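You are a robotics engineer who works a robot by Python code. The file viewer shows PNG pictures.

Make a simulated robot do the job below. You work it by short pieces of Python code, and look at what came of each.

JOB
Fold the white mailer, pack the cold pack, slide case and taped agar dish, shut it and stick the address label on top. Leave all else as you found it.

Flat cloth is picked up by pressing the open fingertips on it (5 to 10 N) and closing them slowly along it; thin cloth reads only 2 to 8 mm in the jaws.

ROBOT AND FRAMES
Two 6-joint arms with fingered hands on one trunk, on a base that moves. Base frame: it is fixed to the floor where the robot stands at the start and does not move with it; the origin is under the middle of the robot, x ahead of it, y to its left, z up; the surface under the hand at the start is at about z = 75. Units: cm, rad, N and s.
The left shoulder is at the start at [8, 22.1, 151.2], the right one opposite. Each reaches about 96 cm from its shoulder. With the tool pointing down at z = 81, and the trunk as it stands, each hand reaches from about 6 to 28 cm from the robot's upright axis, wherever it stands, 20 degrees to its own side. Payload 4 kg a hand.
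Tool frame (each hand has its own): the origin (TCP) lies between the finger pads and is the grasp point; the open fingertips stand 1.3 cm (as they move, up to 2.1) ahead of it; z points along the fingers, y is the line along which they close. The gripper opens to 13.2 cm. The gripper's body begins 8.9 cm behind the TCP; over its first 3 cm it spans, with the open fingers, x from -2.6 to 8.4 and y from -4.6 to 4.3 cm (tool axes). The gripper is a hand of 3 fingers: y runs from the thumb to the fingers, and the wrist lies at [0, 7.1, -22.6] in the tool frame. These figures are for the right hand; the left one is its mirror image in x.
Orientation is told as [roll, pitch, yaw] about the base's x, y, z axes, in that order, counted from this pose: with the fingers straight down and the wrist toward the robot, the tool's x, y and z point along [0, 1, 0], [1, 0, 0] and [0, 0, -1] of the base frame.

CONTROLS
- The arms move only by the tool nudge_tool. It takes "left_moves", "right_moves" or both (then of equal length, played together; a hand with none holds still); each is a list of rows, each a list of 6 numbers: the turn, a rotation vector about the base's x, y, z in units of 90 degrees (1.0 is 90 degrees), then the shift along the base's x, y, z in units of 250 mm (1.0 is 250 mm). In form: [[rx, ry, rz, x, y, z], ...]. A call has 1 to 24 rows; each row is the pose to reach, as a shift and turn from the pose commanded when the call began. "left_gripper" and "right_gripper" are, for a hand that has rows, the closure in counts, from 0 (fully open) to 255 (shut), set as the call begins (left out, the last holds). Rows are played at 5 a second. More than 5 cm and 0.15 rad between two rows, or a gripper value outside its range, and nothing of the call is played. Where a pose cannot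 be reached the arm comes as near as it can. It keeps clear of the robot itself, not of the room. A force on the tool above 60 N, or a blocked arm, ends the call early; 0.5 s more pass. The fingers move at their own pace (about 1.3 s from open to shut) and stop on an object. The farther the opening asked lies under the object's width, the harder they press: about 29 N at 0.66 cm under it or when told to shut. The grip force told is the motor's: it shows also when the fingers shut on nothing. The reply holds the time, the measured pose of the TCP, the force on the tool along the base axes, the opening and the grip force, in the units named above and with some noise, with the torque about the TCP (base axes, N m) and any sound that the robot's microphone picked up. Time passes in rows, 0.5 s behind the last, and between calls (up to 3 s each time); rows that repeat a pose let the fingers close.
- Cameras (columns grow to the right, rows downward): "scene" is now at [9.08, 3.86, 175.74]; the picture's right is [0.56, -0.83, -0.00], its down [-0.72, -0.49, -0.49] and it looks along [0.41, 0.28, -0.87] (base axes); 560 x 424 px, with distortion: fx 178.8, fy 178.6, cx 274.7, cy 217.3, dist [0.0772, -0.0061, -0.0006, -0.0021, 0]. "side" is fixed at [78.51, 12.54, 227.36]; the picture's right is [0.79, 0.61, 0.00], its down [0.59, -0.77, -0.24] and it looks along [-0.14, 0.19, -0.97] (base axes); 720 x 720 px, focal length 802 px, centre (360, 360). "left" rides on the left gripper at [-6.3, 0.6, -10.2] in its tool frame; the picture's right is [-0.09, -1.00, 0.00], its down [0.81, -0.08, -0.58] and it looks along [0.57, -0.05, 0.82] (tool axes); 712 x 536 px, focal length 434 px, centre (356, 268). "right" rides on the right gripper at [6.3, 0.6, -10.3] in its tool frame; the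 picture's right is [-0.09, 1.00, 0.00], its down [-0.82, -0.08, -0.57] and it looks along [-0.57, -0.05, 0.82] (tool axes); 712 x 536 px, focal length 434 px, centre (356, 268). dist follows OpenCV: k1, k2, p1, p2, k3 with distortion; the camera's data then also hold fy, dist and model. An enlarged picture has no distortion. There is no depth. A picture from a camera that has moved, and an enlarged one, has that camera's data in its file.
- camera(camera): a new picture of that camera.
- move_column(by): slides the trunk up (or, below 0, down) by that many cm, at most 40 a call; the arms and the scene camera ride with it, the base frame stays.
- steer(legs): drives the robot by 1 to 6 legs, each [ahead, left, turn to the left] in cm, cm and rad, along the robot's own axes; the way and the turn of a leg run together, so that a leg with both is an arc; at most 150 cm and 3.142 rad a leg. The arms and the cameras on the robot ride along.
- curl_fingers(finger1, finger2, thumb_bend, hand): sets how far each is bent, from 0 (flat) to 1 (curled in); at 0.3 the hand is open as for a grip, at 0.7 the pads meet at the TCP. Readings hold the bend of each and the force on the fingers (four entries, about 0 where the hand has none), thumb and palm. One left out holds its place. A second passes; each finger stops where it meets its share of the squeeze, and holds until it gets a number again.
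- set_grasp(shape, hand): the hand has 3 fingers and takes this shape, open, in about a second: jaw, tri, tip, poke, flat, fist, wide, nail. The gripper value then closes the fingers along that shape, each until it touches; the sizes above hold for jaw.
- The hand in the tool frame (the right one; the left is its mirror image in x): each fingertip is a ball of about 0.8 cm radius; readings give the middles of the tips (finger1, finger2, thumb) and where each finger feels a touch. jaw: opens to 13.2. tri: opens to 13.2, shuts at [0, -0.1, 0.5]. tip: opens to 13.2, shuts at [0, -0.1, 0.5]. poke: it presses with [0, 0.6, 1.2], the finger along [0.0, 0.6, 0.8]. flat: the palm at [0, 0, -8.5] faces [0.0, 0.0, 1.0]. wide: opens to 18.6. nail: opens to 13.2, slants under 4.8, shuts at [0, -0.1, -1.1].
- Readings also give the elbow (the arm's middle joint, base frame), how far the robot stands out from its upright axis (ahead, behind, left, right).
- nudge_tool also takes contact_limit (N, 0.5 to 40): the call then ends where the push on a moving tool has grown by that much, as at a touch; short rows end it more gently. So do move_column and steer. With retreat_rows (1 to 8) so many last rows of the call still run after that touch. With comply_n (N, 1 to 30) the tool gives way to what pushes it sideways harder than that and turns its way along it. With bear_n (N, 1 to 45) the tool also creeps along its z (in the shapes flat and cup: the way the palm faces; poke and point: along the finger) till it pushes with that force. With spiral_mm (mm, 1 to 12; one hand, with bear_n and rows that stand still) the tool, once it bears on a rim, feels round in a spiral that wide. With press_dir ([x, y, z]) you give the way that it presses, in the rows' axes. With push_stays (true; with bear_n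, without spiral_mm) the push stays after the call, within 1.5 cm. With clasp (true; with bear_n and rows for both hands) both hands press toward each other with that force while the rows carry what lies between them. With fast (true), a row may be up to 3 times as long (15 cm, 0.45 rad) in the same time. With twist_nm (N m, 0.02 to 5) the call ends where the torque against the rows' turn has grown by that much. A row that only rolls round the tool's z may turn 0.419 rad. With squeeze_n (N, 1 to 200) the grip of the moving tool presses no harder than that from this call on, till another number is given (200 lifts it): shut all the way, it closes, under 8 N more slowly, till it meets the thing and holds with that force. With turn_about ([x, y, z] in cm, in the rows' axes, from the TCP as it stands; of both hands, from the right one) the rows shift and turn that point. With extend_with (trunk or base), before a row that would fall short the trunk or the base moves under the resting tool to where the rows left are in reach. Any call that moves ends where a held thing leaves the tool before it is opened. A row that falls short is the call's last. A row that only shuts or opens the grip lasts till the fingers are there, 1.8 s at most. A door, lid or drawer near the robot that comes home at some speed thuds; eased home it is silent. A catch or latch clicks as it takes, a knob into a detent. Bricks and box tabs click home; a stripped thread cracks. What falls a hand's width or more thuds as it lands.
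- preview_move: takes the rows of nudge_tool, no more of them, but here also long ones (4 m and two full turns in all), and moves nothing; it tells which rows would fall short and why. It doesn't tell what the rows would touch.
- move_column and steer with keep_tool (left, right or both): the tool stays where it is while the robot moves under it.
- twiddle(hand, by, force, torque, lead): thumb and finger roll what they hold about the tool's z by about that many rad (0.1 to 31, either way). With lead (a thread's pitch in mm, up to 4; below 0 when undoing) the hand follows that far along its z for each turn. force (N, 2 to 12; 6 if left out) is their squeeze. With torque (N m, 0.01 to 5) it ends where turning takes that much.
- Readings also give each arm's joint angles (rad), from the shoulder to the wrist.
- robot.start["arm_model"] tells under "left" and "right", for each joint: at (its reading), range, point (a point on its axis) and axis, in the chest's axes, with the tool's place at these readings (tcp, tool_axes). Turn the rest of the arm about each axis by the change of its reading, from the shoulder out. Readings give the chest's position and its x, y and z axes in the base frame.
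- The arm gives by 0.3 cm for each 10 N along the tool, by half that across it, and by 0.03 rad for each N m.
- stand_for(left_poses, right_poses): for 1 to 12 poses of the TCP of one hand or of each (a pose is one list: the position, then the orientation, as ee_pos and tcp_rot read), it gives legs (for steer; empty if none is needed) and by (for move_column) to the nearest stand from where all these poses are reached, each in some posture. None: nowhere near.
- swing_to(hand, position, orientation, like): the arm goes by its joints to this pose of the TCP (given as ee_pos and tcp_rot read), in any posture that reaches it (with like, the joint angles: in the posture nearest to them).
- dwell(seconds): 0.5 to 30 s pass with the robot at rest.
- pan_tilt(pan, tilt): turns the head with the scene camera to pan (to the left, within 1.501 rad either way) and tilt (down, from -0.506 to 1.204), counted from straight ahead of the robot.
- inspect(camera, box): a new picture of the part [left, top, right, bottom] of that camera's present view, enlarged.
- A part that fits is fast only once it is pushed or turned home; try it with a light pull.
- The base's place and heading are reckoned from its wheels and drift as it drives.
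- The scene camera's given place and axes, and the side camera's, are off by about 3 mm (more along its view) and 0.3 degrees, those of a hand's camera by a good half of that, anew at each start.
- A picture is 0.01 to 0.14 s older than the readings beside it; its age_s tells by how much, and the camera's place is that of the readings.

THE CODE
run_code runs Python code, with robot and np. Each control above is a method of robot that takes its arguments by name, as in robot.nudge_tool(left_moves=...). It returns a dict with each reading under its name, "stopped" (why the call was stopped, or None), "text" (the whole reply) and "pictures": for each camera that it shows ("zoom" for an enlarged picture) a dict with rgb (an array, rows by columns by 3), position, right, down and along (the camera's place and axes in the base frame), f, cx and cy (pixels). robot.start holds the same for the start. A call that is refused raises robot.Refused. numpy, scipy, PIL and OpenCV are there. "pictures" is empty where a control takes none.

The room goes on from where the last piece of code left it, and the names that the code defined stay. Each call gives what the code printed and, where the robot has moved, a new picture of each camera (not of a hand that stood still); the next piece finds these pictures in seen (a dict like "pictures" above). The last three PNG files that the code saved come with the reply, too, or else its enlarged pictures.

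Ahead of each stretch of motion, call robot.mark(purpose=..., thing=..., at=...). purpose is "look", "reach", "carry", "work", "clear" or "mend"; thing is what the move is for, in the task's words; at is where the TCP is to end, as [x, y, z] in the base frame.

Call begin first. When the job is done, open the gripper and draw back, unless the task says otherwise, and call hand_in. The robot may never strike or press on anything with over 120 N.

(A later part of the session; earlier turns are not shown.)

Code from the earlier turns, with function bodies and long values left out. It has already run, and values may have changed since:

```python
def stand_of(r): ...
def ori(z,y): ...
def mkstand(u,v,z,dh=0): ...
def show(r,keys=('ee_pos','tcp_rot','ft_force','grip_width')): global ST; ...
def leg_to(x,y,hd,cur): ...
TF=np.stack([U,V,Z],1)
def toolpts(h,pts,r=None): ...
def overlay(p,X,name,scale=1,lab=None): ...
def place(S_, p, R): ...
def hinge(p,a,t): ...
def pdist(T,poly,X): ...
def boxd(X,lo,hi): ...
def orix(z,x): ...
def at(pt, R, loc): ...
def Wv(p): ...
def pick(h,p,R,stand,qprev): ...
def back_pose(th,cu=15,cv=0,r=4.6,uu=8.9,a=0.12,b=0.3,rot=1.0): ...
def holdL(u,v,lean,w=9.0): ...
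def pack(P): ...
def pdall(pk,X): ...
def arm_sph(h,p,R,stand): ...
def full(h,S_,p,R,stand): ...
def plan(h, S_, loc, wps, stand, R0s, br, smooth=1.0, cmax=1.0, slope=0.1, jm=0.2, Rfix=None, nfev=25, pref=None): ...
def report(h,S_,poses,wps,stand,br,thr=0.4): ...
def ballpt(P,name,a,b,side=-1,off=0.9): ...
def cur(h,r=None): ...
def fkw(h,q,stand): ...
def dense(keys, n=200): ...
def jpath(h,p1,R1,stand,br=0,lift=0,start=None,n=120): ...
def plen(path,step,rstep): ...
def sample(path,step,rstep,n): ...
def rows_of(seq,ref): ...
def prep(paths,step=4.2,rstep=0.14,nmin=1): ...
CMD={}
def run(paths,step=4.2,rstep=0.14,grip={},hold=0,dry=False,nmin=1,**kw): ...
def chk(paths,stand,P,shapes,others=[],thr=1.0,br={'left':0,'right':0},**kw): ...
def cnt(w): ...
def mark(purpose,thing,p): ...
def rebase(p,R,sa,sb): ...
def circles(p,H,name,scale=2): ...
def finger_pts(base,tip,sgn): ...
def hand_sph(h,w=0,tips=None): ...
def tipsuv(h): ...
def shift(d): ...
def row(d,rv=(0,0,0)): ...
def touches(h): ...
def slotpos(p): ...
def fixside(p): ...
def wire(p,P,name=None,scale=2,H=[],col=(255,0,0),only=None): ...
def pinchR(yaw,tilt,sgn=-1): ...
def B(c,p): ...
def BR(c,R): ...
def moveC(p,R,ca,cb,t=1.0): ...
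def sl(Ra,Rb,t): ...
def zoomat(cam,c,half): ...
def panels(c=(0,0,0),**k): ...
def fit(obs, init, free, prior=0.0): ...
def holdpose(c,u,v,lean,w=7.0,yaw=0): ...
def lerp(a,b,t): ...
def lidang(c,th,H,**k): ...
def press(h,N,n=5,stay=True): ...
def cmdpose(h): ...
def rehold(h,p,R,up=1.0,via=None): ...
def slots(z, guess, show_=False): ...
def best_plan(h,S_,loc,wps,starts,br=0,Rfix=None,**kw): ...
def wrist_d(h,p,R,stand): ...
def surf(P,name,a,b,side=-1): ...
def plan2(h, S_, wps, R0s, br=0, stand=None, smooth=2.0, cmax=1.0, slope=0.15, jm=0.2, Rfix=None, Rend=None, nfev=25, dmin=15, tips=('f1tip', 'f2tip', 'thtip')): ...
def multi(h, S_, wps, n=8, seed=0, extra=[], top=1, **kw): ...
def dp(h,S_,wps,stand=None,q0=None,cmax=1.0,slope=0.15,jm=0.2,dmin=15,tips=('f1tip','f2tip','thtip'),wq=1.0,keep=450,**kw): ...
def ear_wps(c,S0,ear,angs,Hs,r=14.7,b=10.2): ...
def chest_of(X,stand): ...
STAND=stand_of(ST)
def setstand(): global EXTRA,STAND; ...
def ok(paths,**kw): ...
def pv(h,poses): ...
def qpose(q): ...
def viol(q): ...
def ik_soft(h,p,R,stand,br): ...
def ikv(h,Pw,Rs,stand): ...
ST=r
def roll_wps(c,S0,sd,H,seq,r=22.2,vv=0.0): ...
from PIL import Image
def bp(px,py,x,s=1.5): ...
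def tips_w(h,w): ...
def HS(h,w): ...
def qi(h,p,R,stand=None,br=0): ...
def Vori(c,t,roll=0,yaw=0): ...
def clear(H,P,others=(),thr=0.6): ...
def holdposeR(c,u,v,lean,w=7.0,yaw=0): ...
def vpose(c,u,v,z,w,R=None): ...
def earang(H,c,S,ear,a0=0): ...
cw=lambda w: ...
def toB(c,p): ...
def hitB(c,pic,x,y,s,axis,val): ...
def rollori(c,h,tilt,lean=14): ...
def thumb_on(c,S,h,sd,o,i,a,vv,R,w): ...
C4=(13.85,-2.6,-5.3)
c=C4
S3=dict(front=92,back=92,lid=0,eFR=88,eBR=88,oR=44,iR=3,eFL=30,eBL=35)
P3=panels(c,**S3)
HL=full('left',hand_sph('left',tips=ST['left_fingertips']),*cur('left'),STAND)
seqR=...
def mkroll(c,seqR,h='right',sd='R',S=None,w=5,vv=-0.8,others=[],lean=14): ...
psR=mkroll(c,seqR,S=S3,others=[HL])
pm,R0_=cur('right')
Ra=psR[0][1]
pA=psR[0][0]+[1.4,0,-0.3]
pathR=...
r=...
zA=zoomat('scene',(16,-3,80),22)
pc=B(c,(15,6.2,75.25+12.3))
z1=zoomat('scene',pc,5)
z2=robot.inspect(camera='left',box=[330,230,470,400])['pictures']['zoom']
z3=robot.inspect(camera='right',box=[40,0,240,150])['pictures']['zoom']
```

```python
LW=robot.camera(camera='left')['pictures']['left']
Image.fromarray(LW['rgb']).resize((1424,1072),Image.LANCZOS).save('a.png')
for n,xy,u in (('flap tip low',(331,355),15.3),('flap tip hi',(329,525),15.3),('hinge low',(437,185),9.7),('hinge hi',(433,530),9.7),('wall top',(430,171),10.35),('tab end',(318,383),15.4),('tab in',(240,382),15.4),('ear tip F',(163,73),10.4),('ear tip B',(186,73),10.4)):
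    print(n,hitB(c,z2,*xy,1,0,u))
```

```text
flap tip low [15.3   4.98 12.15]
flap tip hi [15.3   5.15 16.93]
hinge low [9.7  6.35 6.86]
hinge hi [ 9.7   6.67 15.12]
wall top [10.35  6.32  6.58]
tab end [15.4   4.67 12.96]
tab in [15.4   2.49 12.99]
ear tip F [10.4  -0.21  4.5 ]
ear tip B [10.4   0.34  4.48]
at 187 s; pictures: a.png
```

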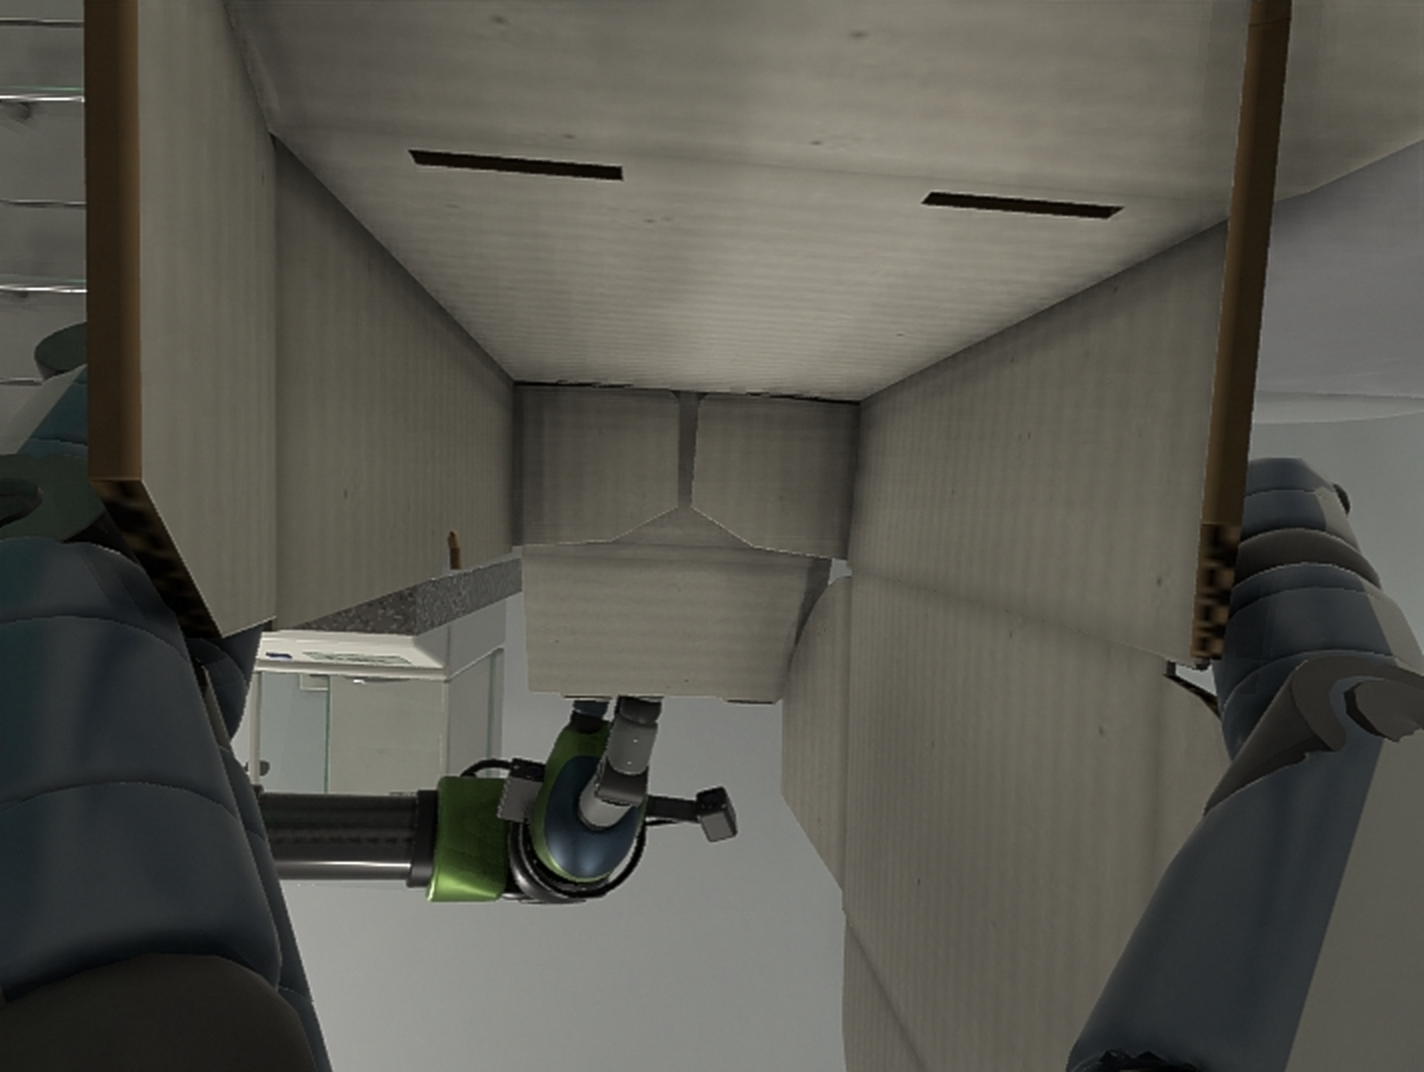

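```python
pR,RR=cmdpose('right');pL,RL=cur('left');pL=np.array([3.95,-2.45,79.25])
tR=pR+np.array([1.5,-0.12,-0.8])
mark('mend','white mailer: free the side wall from the dust flap',tR)
r=run({'right':dense([(pR,RR),(tR,RR)]),'left':dense([(pL,RL),(pL+[0.35,0,-0.1],RL)])},step=0.8,grip={'left':cw(15.0)})
print(ST['left_fingertips']);touches('left');touches('right')
z2=robot.inspect(camera='left',box=[240,170,470,410])['pictures']['zoom'];Image.fromarray(z2['rgb']).save('b.png')
zA=zoomat('scene',(16,-3,80),22);wire(zA,panels(c,**dict(S3,oR=60,iR=5,back=84,front=88)),'a.png',scale=2.2)
```

```text
t 188.6 stopped: None | base [41.9, -52.79, 0.839] chest [42.05, -53.0, 140.01]
  left uvz [ 4.21 -2.4  79.23] z [ 0.84 -0.03 -0.55] y [-0.06 -1.   -0.04] F [-1.36  0.81  1.1 ] w 15.06 g 5.1 ff [0.7, 0.6, 0.0, 0.0, 1.4, 0.0]
  right uvz [34.51 -5.44 84.99] z [-0.39  0.28 -0.88] y [ 0.9  -0.09 -0.43] F [ 0.11 -0.43 -0.2 ] w 4.96 g 0.0 ff [0.0, 0.0, 0.0, 0.0, 0.2, 0.1]
  >> left joints allow a turn about the tool's z of: [1.222, -0.175]
  >> right joints allow a turn about the tool's z of: [1.396, -0.524]
[[-1.26, 7.59, 0.44], [1.21, 7.62, 0.44], [-0.05, -8.87, -0.41]]
   touch left [-1.27  4.85 -5.29] rel [-0.01 -2.74 -5.73] 6.35 at [-1.22 -6.97 80.88]
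   touch left [ 1.35  6.16 -2.43] rel [ 0.14 -1.46 -2.87] 3.22 at [ 2.51 -8.55 81.46]
   touch left [ 0.08 -6.63 -2.94] rel [ 0.13  2.24 -2.53] 3.38 at [ 2.22  4.31 81.14]
at 189 s; pictures: scene, right, left, side, b.png, a.png
```

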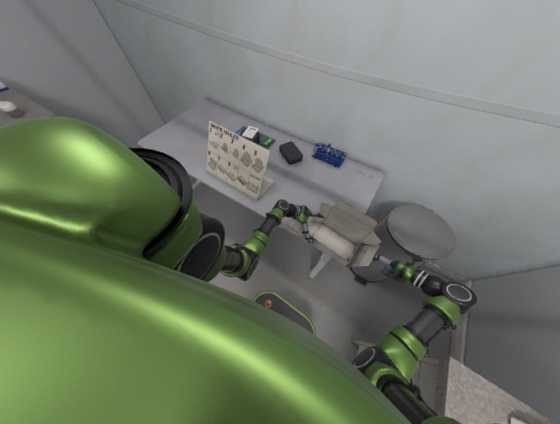

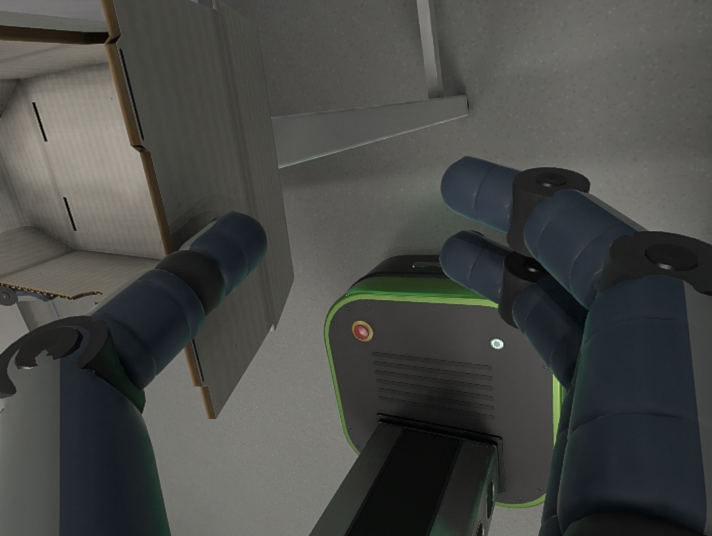

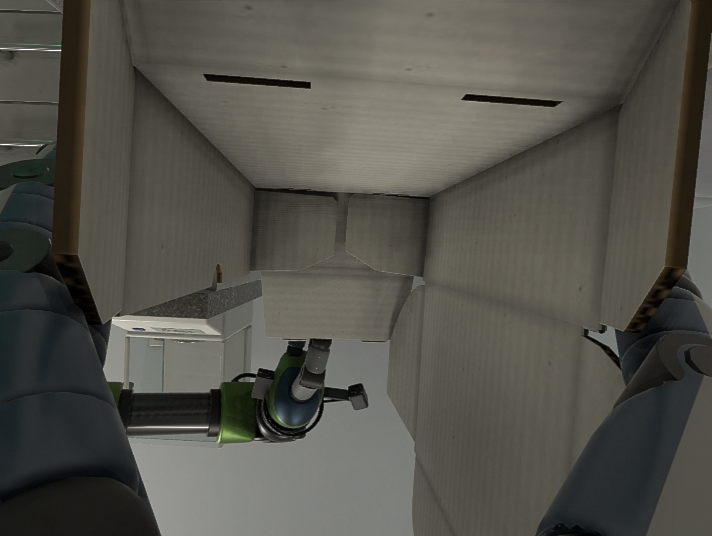

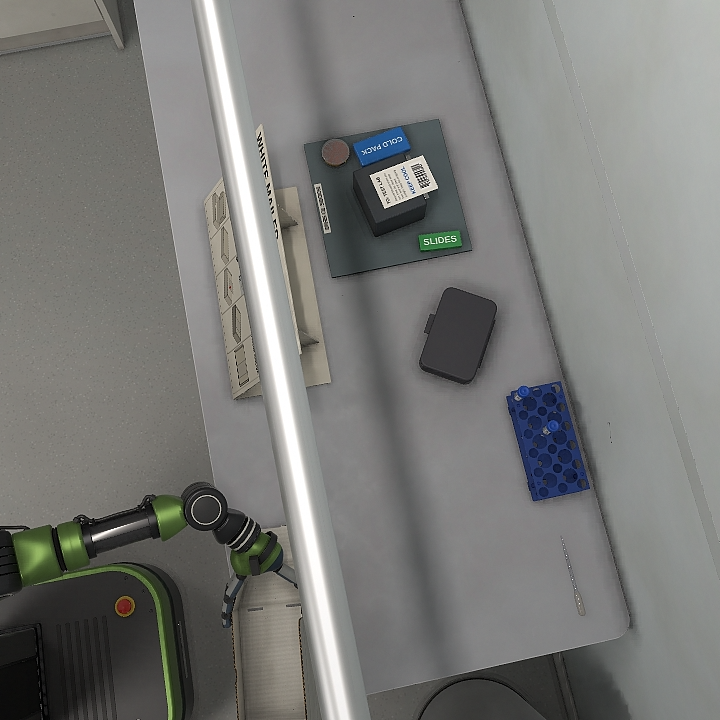

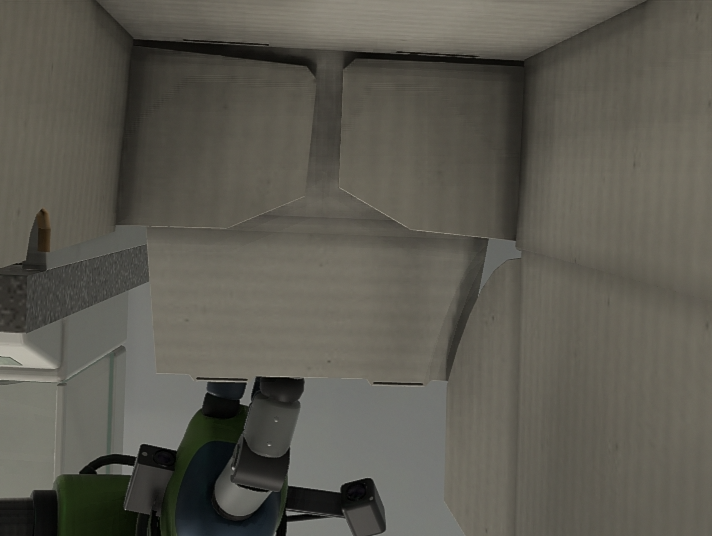

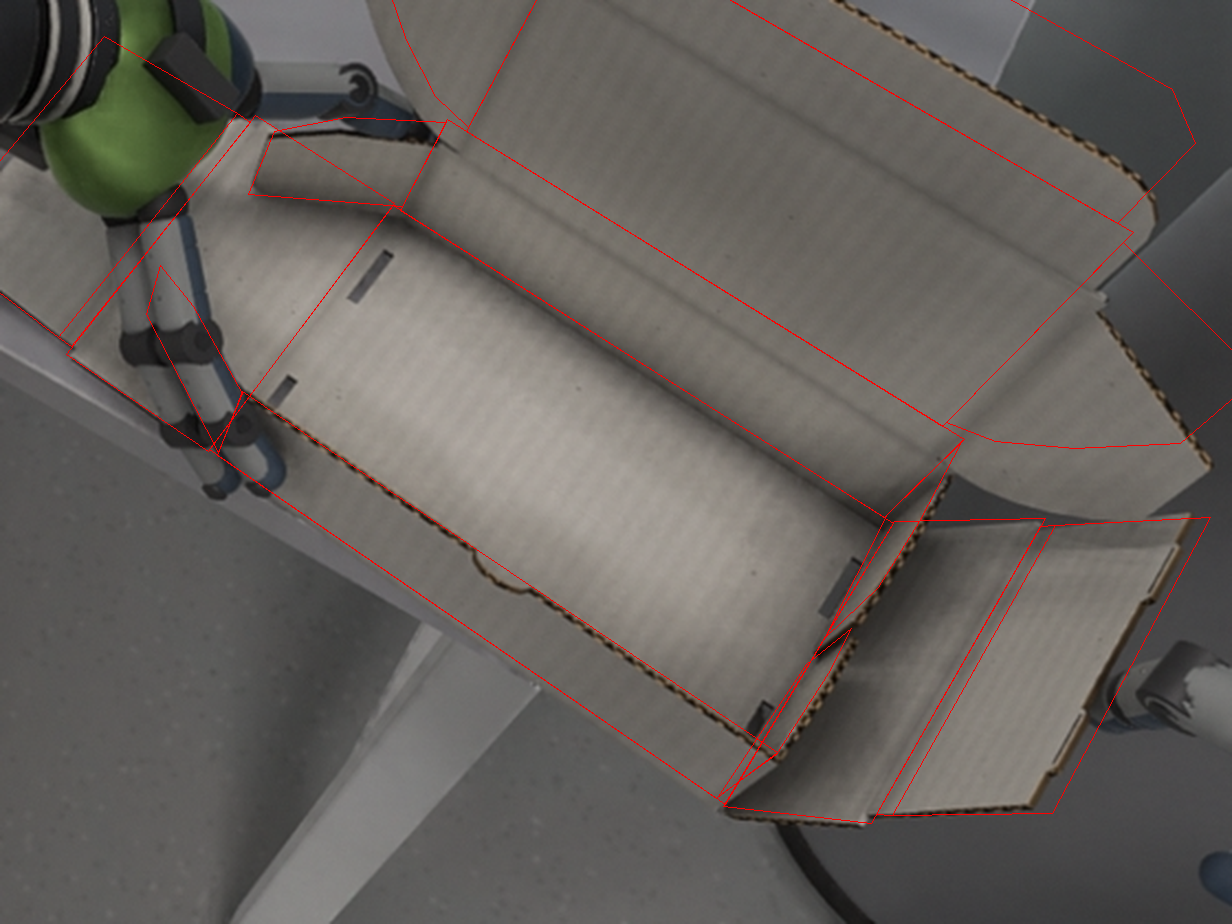

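```python
pL,RL=CMD['left'];tL=pL+[0.05,0.6,0.0]
mark('mend','white mailer: lean the back wall away from the side wall',tL)
r=run({'left':dense([(pL,RL),(tL,RL)])},step=0.4,grip={'left':cw(15.7)})
print(ST['left_fingertips']);touches('left');touches('right')
z2=robot.inspect(camera='left',box=[240,170,470,410])['pictures']['zoom'];Image.fromarray(z2['rgb']).save('b.png')
zA=zoomat('scene',(16,-3,80),22);wire(zA,panels(c,**dict(S3,oR=62,iR=5,back=84,front=88)),'a.png',scale=2.2)
```

```text
t 190.2 stopped: None | base [41.9, -52.79, 0.839] chest [42.07, -53.0, 140.0]
  left uvz [ 4.38 -1.79 79.05] z [ 0.84 -0.03 -0.55] y [-0.06 -1.   -0.04] F [-0.56  0.04 -0.2 ] w 16.32 g 3.2 ff [0.3, 0.1, 0.0, 0.1, 0.3, 0.0]
  right uvz [34.54 -5.43 84.96] z [-0.39  0.28 -0.88] y [ 0.9  -0.09 -0.43] F [ 0.61 -0.4  -1.  ] w 4.94 g 0.1 ff [0.1, 0.0, 0.1, 0.0, 0.3, 0.0]
  >> left joints allow a turn about the tool's z of: [1.222, -0.175]
[[-1.18, 8.86, -0.35], [1.28, 8.58, -0.13], [0.0, -9.3, -0.77]]
   touch left [-0.08 -6.82 -3.51] rel [-0.08  2.48 -2.74] 3.7 at [ 1.84  5.14 81.14]
at 191 s; pictures: scene, left, side, b.png, a.png
```

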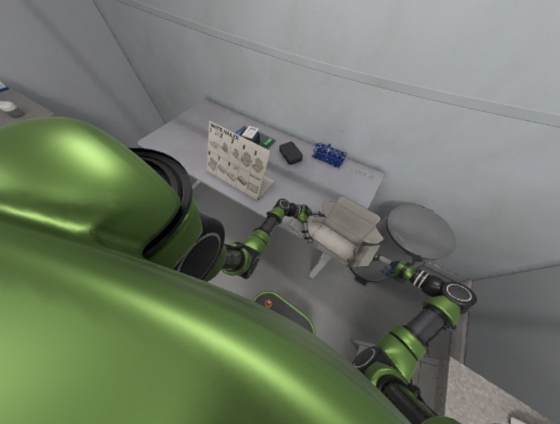

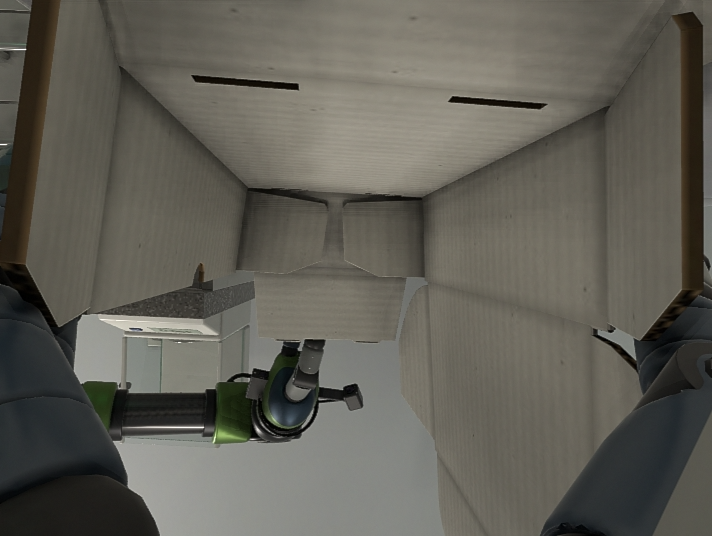

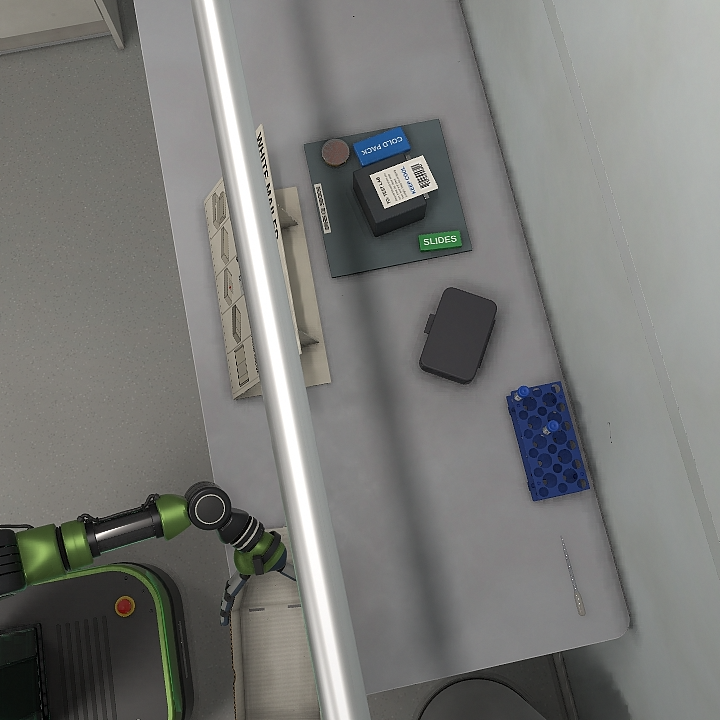

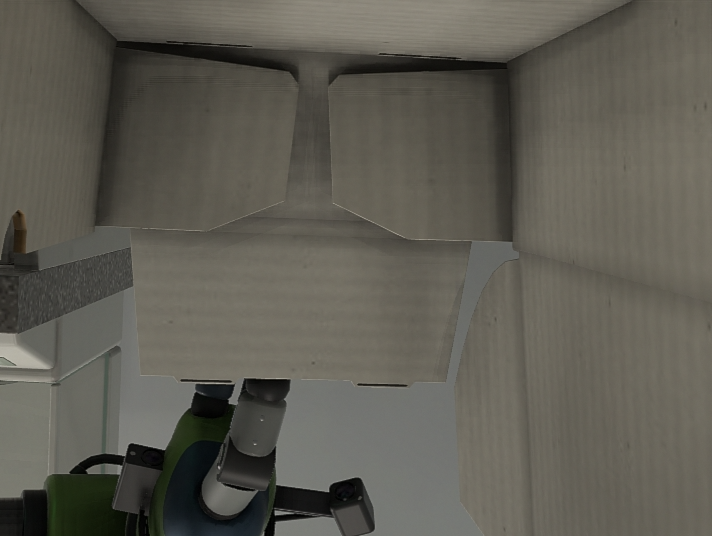

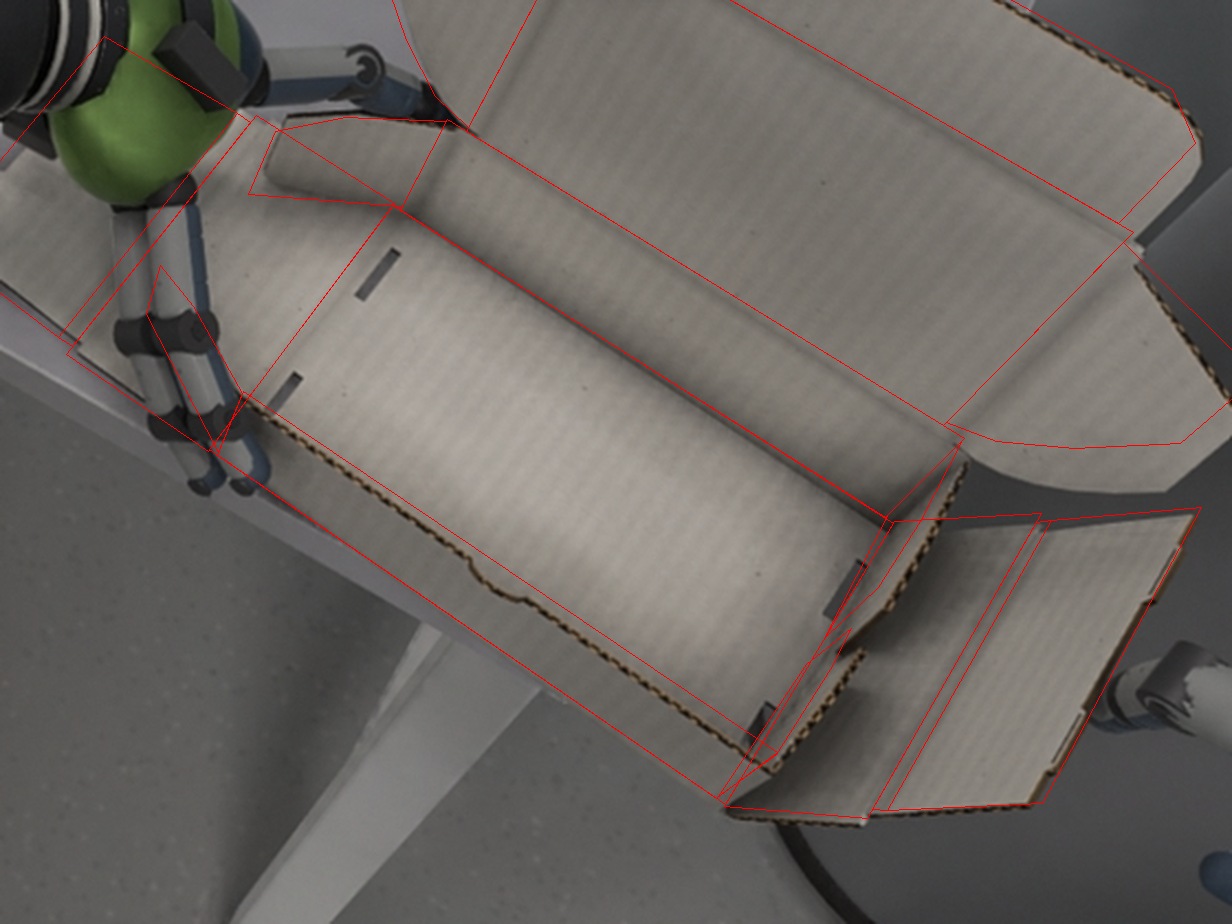

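```python
LW=robot.camera(camera='left')['pictures']['left']
obs=[(LW,1,'base',-10.15,-3.5,245,83),(LW,1,'base',-10.15,3.48,498,102),(z2,1,'base',10.35,-6.5,117,42),(z2,1,'base',10.35,6.5,507,63),(z2,1,'base',10.15,-3.5,210,43),(z2,1,'base',10.15,3.48,421,56)]
k,Pf=fit(obs,dict(cu=14,cv=-2.6,cr=-5.5),['cu','cv','cr'])
c=C5=(k['cu'],k['cv'],k['cr'])
psR=mkroll(c,seqR[2:4],S=S3,others=[HL])
mark('work','white mailer: right side wall',psR[-1][0])
r=run({'right':dense([CMD['right']]+psR)},step=1.2,contact_limit=3.5)
touches('right');touches('left')
z2=robot.inspect(camera='left',box=[240,170,470,410])['pictures']['zoom'];Image.fromarray(z2['rgb']).save('b.png')
zA=zoomat('scene',(16,-3,80),22);wire(zA,panels(c,**dict(S3,oR=83,iR=11,back=84,front=84)),'a.png',scale=2.2)
```

```text
{'cu': 14.13, 'cv': -2.42, 'cr': -6.18} res [0.1  0.11 0.1  0.09 0.2  0.14]
70 7 [32.72 -5.34 85.93] [15.55 -0.8  11.74] q [ 0.32  0.06  1.62  1.17 -1.64  1.41] m 0.36 D 55 wd 40 {'th-iR': 0.0, 'thtip-iR': 0.2}
83 11 [29.45 -4.98 86.71] [12.2  -0.8  12.35] q [ 0.22  0.04  1.69  1.1  -1.57  1.49] m 0.43 D 53 wd 40 {'th-iR': 0.0, 'thtip-iR': -0.0}
t 192.5 stopped: stopped in row 3 (right hand): the force on the tool changed by as much as was asked; the commanded pose now lies on the row's line, as far along as the tool got | base [41.9, -52.79, 0.839] chest [42.09, -53.01, 140.0]
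  left uvz [ 4.18 -1.85 79.17] z [ 0.84 -0.04 -0.54] y [-0.06 -1.   -0.03] F [-0.35  0.1   0.  ] w 15.91 g 4.9 ff [0.4, 0.5, 0.0, 0.1, 1.2, 0.0]
  right uvz [33.07 -5.32 85.51] z [-0.38  0.29 -0.88] y [ 0.9  -0.09 -0.42] F [ 0.94 -0.64 -0.3 ] w 5.03 g 0.1 ff [0.0, 0.1, 0.0, 0.0, 0.3, 0.0]
  >> right joints allow a turn about the tool's z of: [1.396, -0.524]
  >> stopped in row 3 (right hand): the force on the tool changed by as much as was asked; the commanded pose now lies on the row's line, as far along as the tool got
   touch left [-1.26  5.28 -5.24] rel [-0.13 -2.98 -5.31] 6.09 at [-1.23 -6.85 80.79]
   touch left [ 1.27  6.49 -2.5 ] rel [ 0.03 -1.45 -2.59] 2.97 at [ 2.36 -8.31 81.37]
   touch left [ 0.33 -6.77 -2.64] rel [ 0.33  1.9  -2.28] 2.99 at [ 2.58  4.98 81.11]
at 193 s; pictures: scene, right, side, b.png, a.png
```

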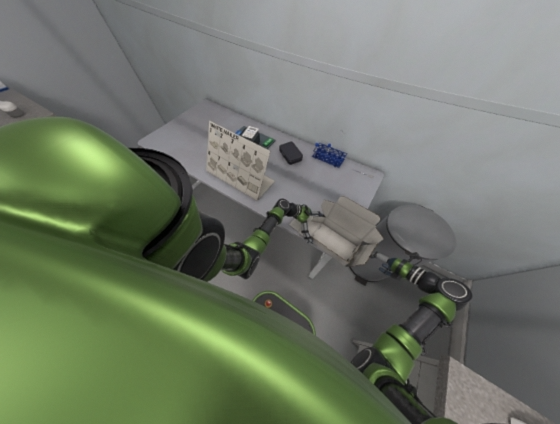

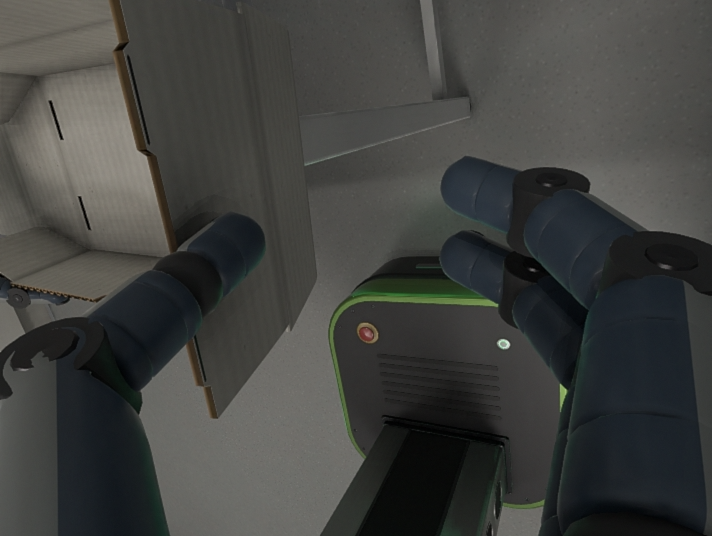

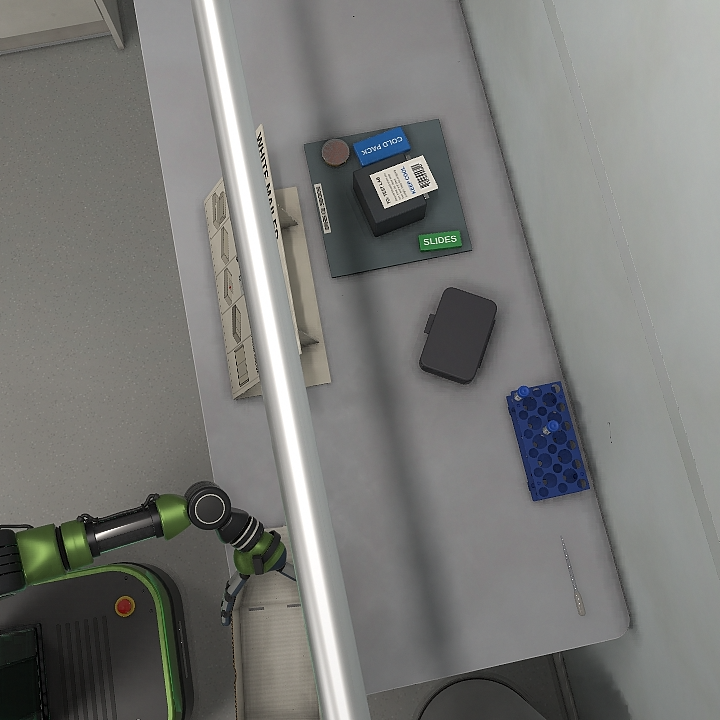

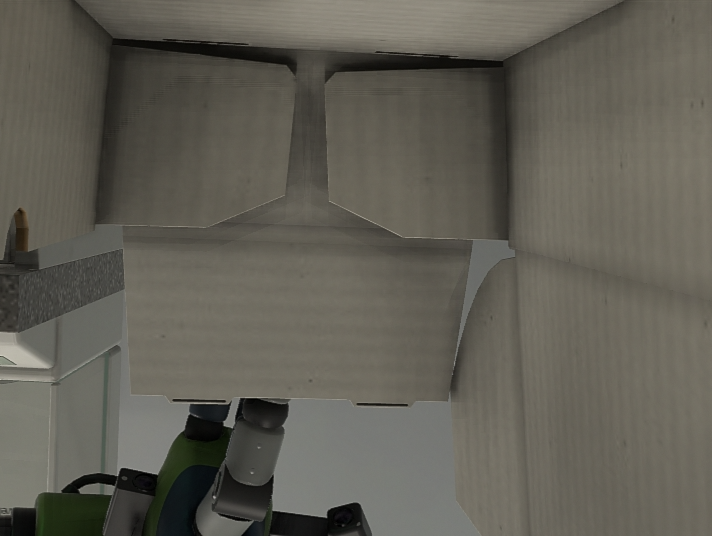

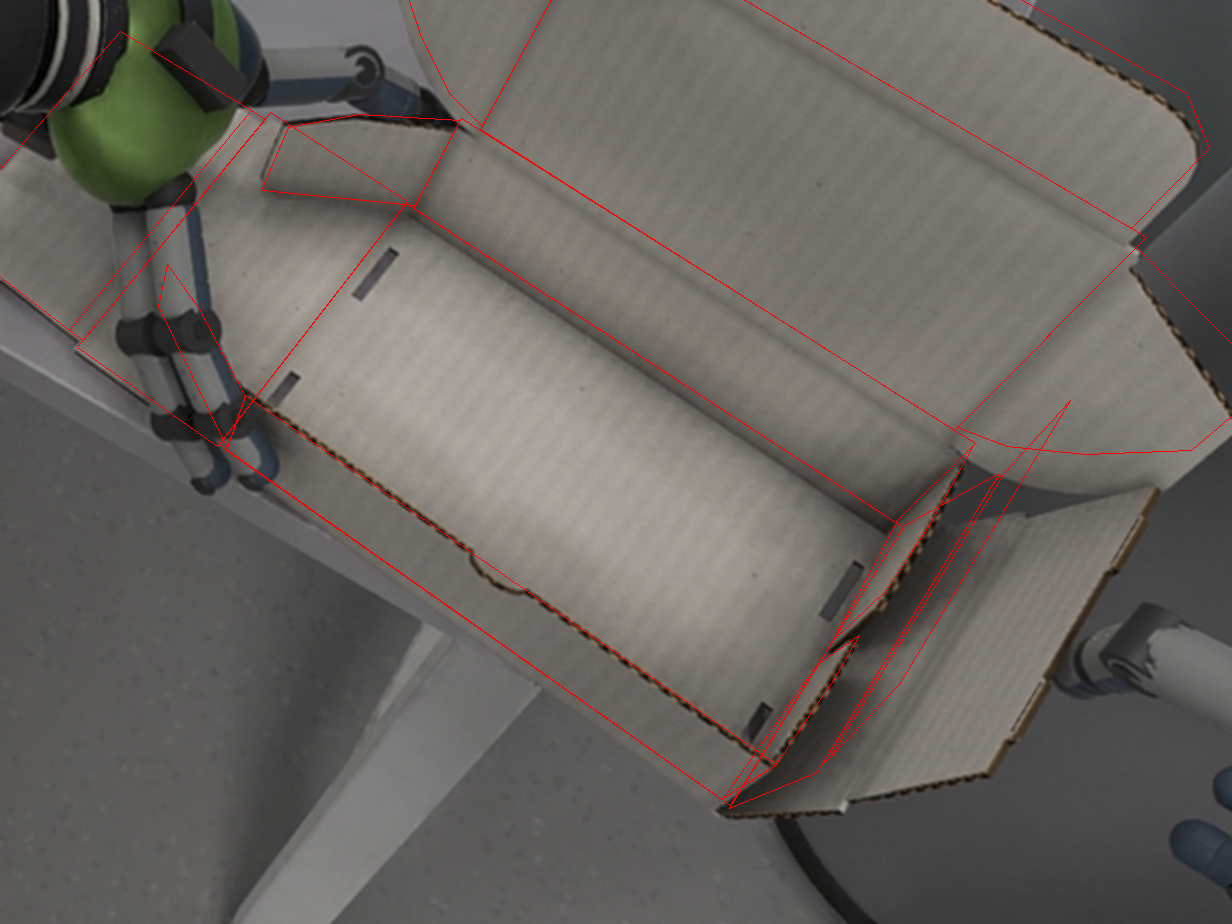

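```python
pc=B(c,(15,6.2,75.25+12.6))
z1=zoomat('scene',pc,4);Image.fromarray(z1['rgb']).resize((1120,848),Image.LANCZOS).save('a.png')
z3=robot.inspect(camera='left',box=[350,300,430,370])['pictures']['zoom'];Image.fromarray(z3['rgb']).save('b.png')
```

```text
at 193 s; pictures: a.png, b.png
```

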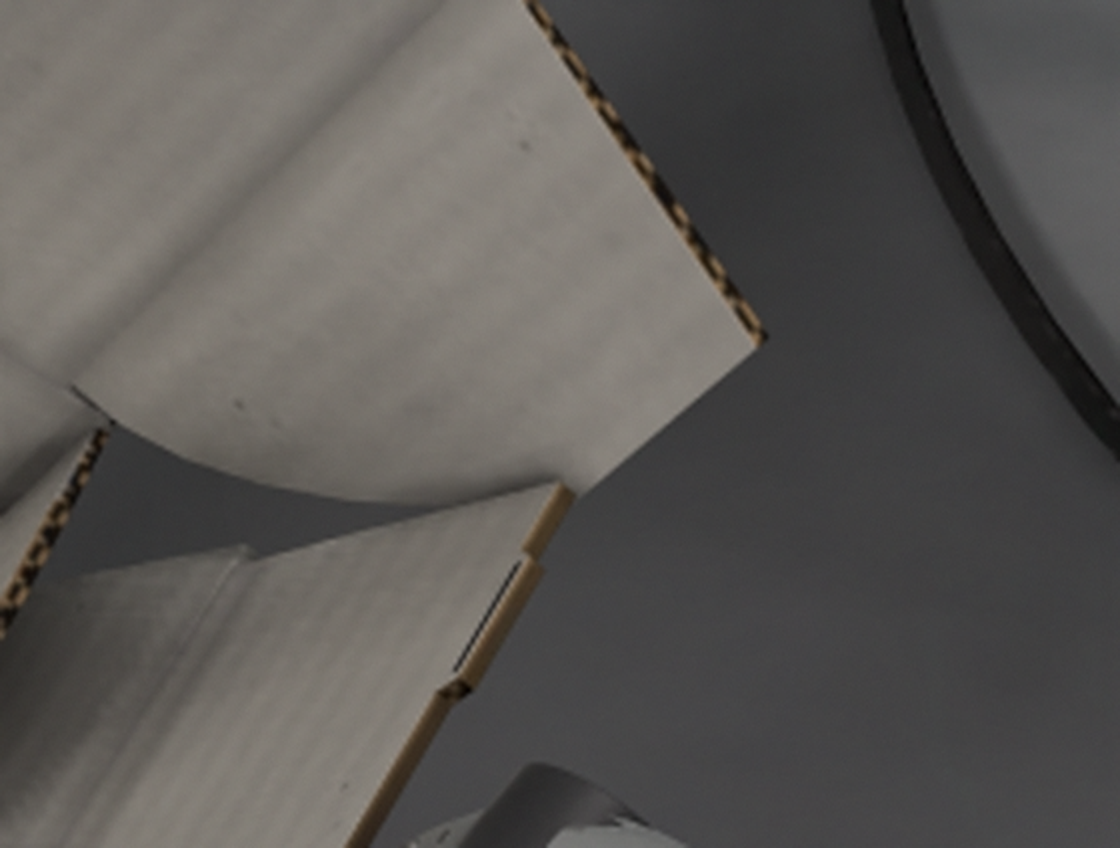

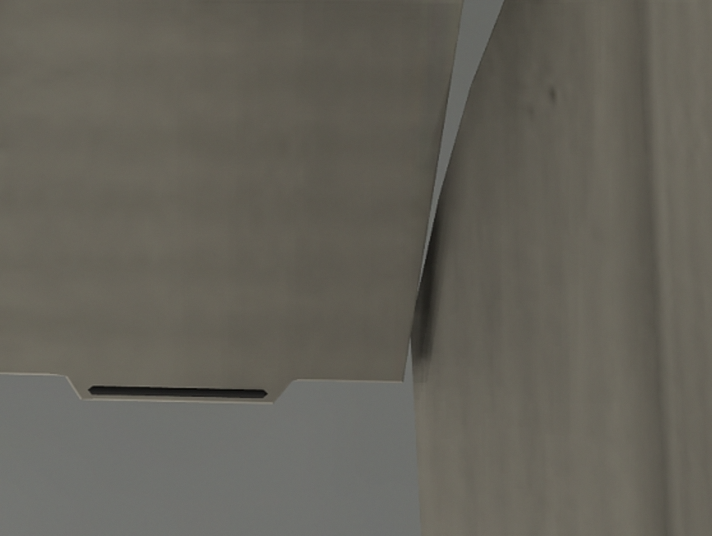

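```python
c=(14.05,-2.45,-6.1)
psR=mkroll(c,seqR[3:7],S=S3,others=[HL])
pL,RL=cur('left');pR,RR=cur('right')
mark('work','white mailer: roll the right inner wall',psR[-1][0])
r=run({'right':dense([(pR,RR)]+psR),'left':dense([(pL,RL),(pL+[0.0,-0.15,0],RL)])},step=1.2,contact_limit=8,grip={'left':cw(13.0)},squeeze_n=9)
touches('right');touches('left');print(ST['left_fingertips'])
z2=robot.inspect(camera='left',box=[240,170,470,410])['pictures']['zoom'];Image.fromarray(z2['rgb']).save('b.png')
zA=zoomat('scene',(16,-3,80),22);wire(zA,panels(c,**dict(S3,oR=91,iR=70,back=91,front=91)),'a.png',scale=2.2)
```

```text
83 11 [29.38 -4.99 86.71] [12.2  -0.8  12.35] q [ 0.22  0.04  1.69  1.1  -1.57  1.49] m 0.43 D 53 wd 40 {'th-iR': 0.0, 'thtip-iR': -0.0}
91 22 [26.74 -4.71 86.68] [ 9.49 -0.8  12.09] q [ 0.12  0.03  1.73  1.02 -1.51  1.55] m 0.50 D 52 wd 39 {'th-iR': 0.2, 'thtip-iR': 0.0}
91 45 [25.05 -4.53 85.9 ] [ 7.76 -0.8  11.02] q [ 0.03  0.03  1.73  0.91 -1.46  1.6 ] m 0.55 D 52 wd 39 {'th-iR': 0.5, 'thtip-iR': 0.0}
91 70 [23.86 -4.4  84.58] [ 6.53 -0.8   9.34] q [-0.05  0.04  1.72  0.79 -1.42  1.64] m 0.59 D 53 wd 40 {'thtip-iR': 0.0}
t 197.3 stopped: None | base [41.9, -52.79, 0.839] chest [42.06, -52.86, 140.1]
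  left uvz [ 4.06 -1.87 79.18] z [ 0.84 -0.03 -0.54] y [-0.06 -1.   -0.04] F [-1.8   1.48  2.2 ] w 12.82 g 1.0 ff [1.5, 1.0, 0.0, 0.0, 4.0, 0.0]
  right uvz [24.02 -4.58 84.72] z [-0.09  0.25 -0.96] y [ 0.99 -0.1  -0.12] F [ 1.27 -0.1   1.7 ] w 5.12 g 0.0 ff [0.0, 0.0, 0.0, 0.0, 2.1, 0.0]
  >> left joints allow a turn about the tool's z of: [1.222, -0.175]
  >> right joints allow a turn about the tool's z of: [1.047, -0.873]
   touch right [-0.54 -3.87  1.44] rel [-0.5  -0.28  1.07] 1.21 at [20.   -4.34 83.68]
   touch left [-1.19  6.28  0.64] rel [ 0.   -0.72  0.11] 0.73 at [ 3.55 -8.07 77.58]
   touch left [1.09 6.34 0.54] rel [-0.2  -0.61  0.11] 0.65 at [ 4.7  -8.29 79.55]
   touch left [ 0.3  -6.4  -1.66] rel [ 0.32  1.56 -1.87] 2.46 at [ 3.24  4.54 80.59]
[[-1.19, 7.0, 0.53], [1.29, 6.95, 0.43], [-0.02, -7.96, 0.21]]
at 197 s; pictures: scene, right, left, side, b.png, a.png
```

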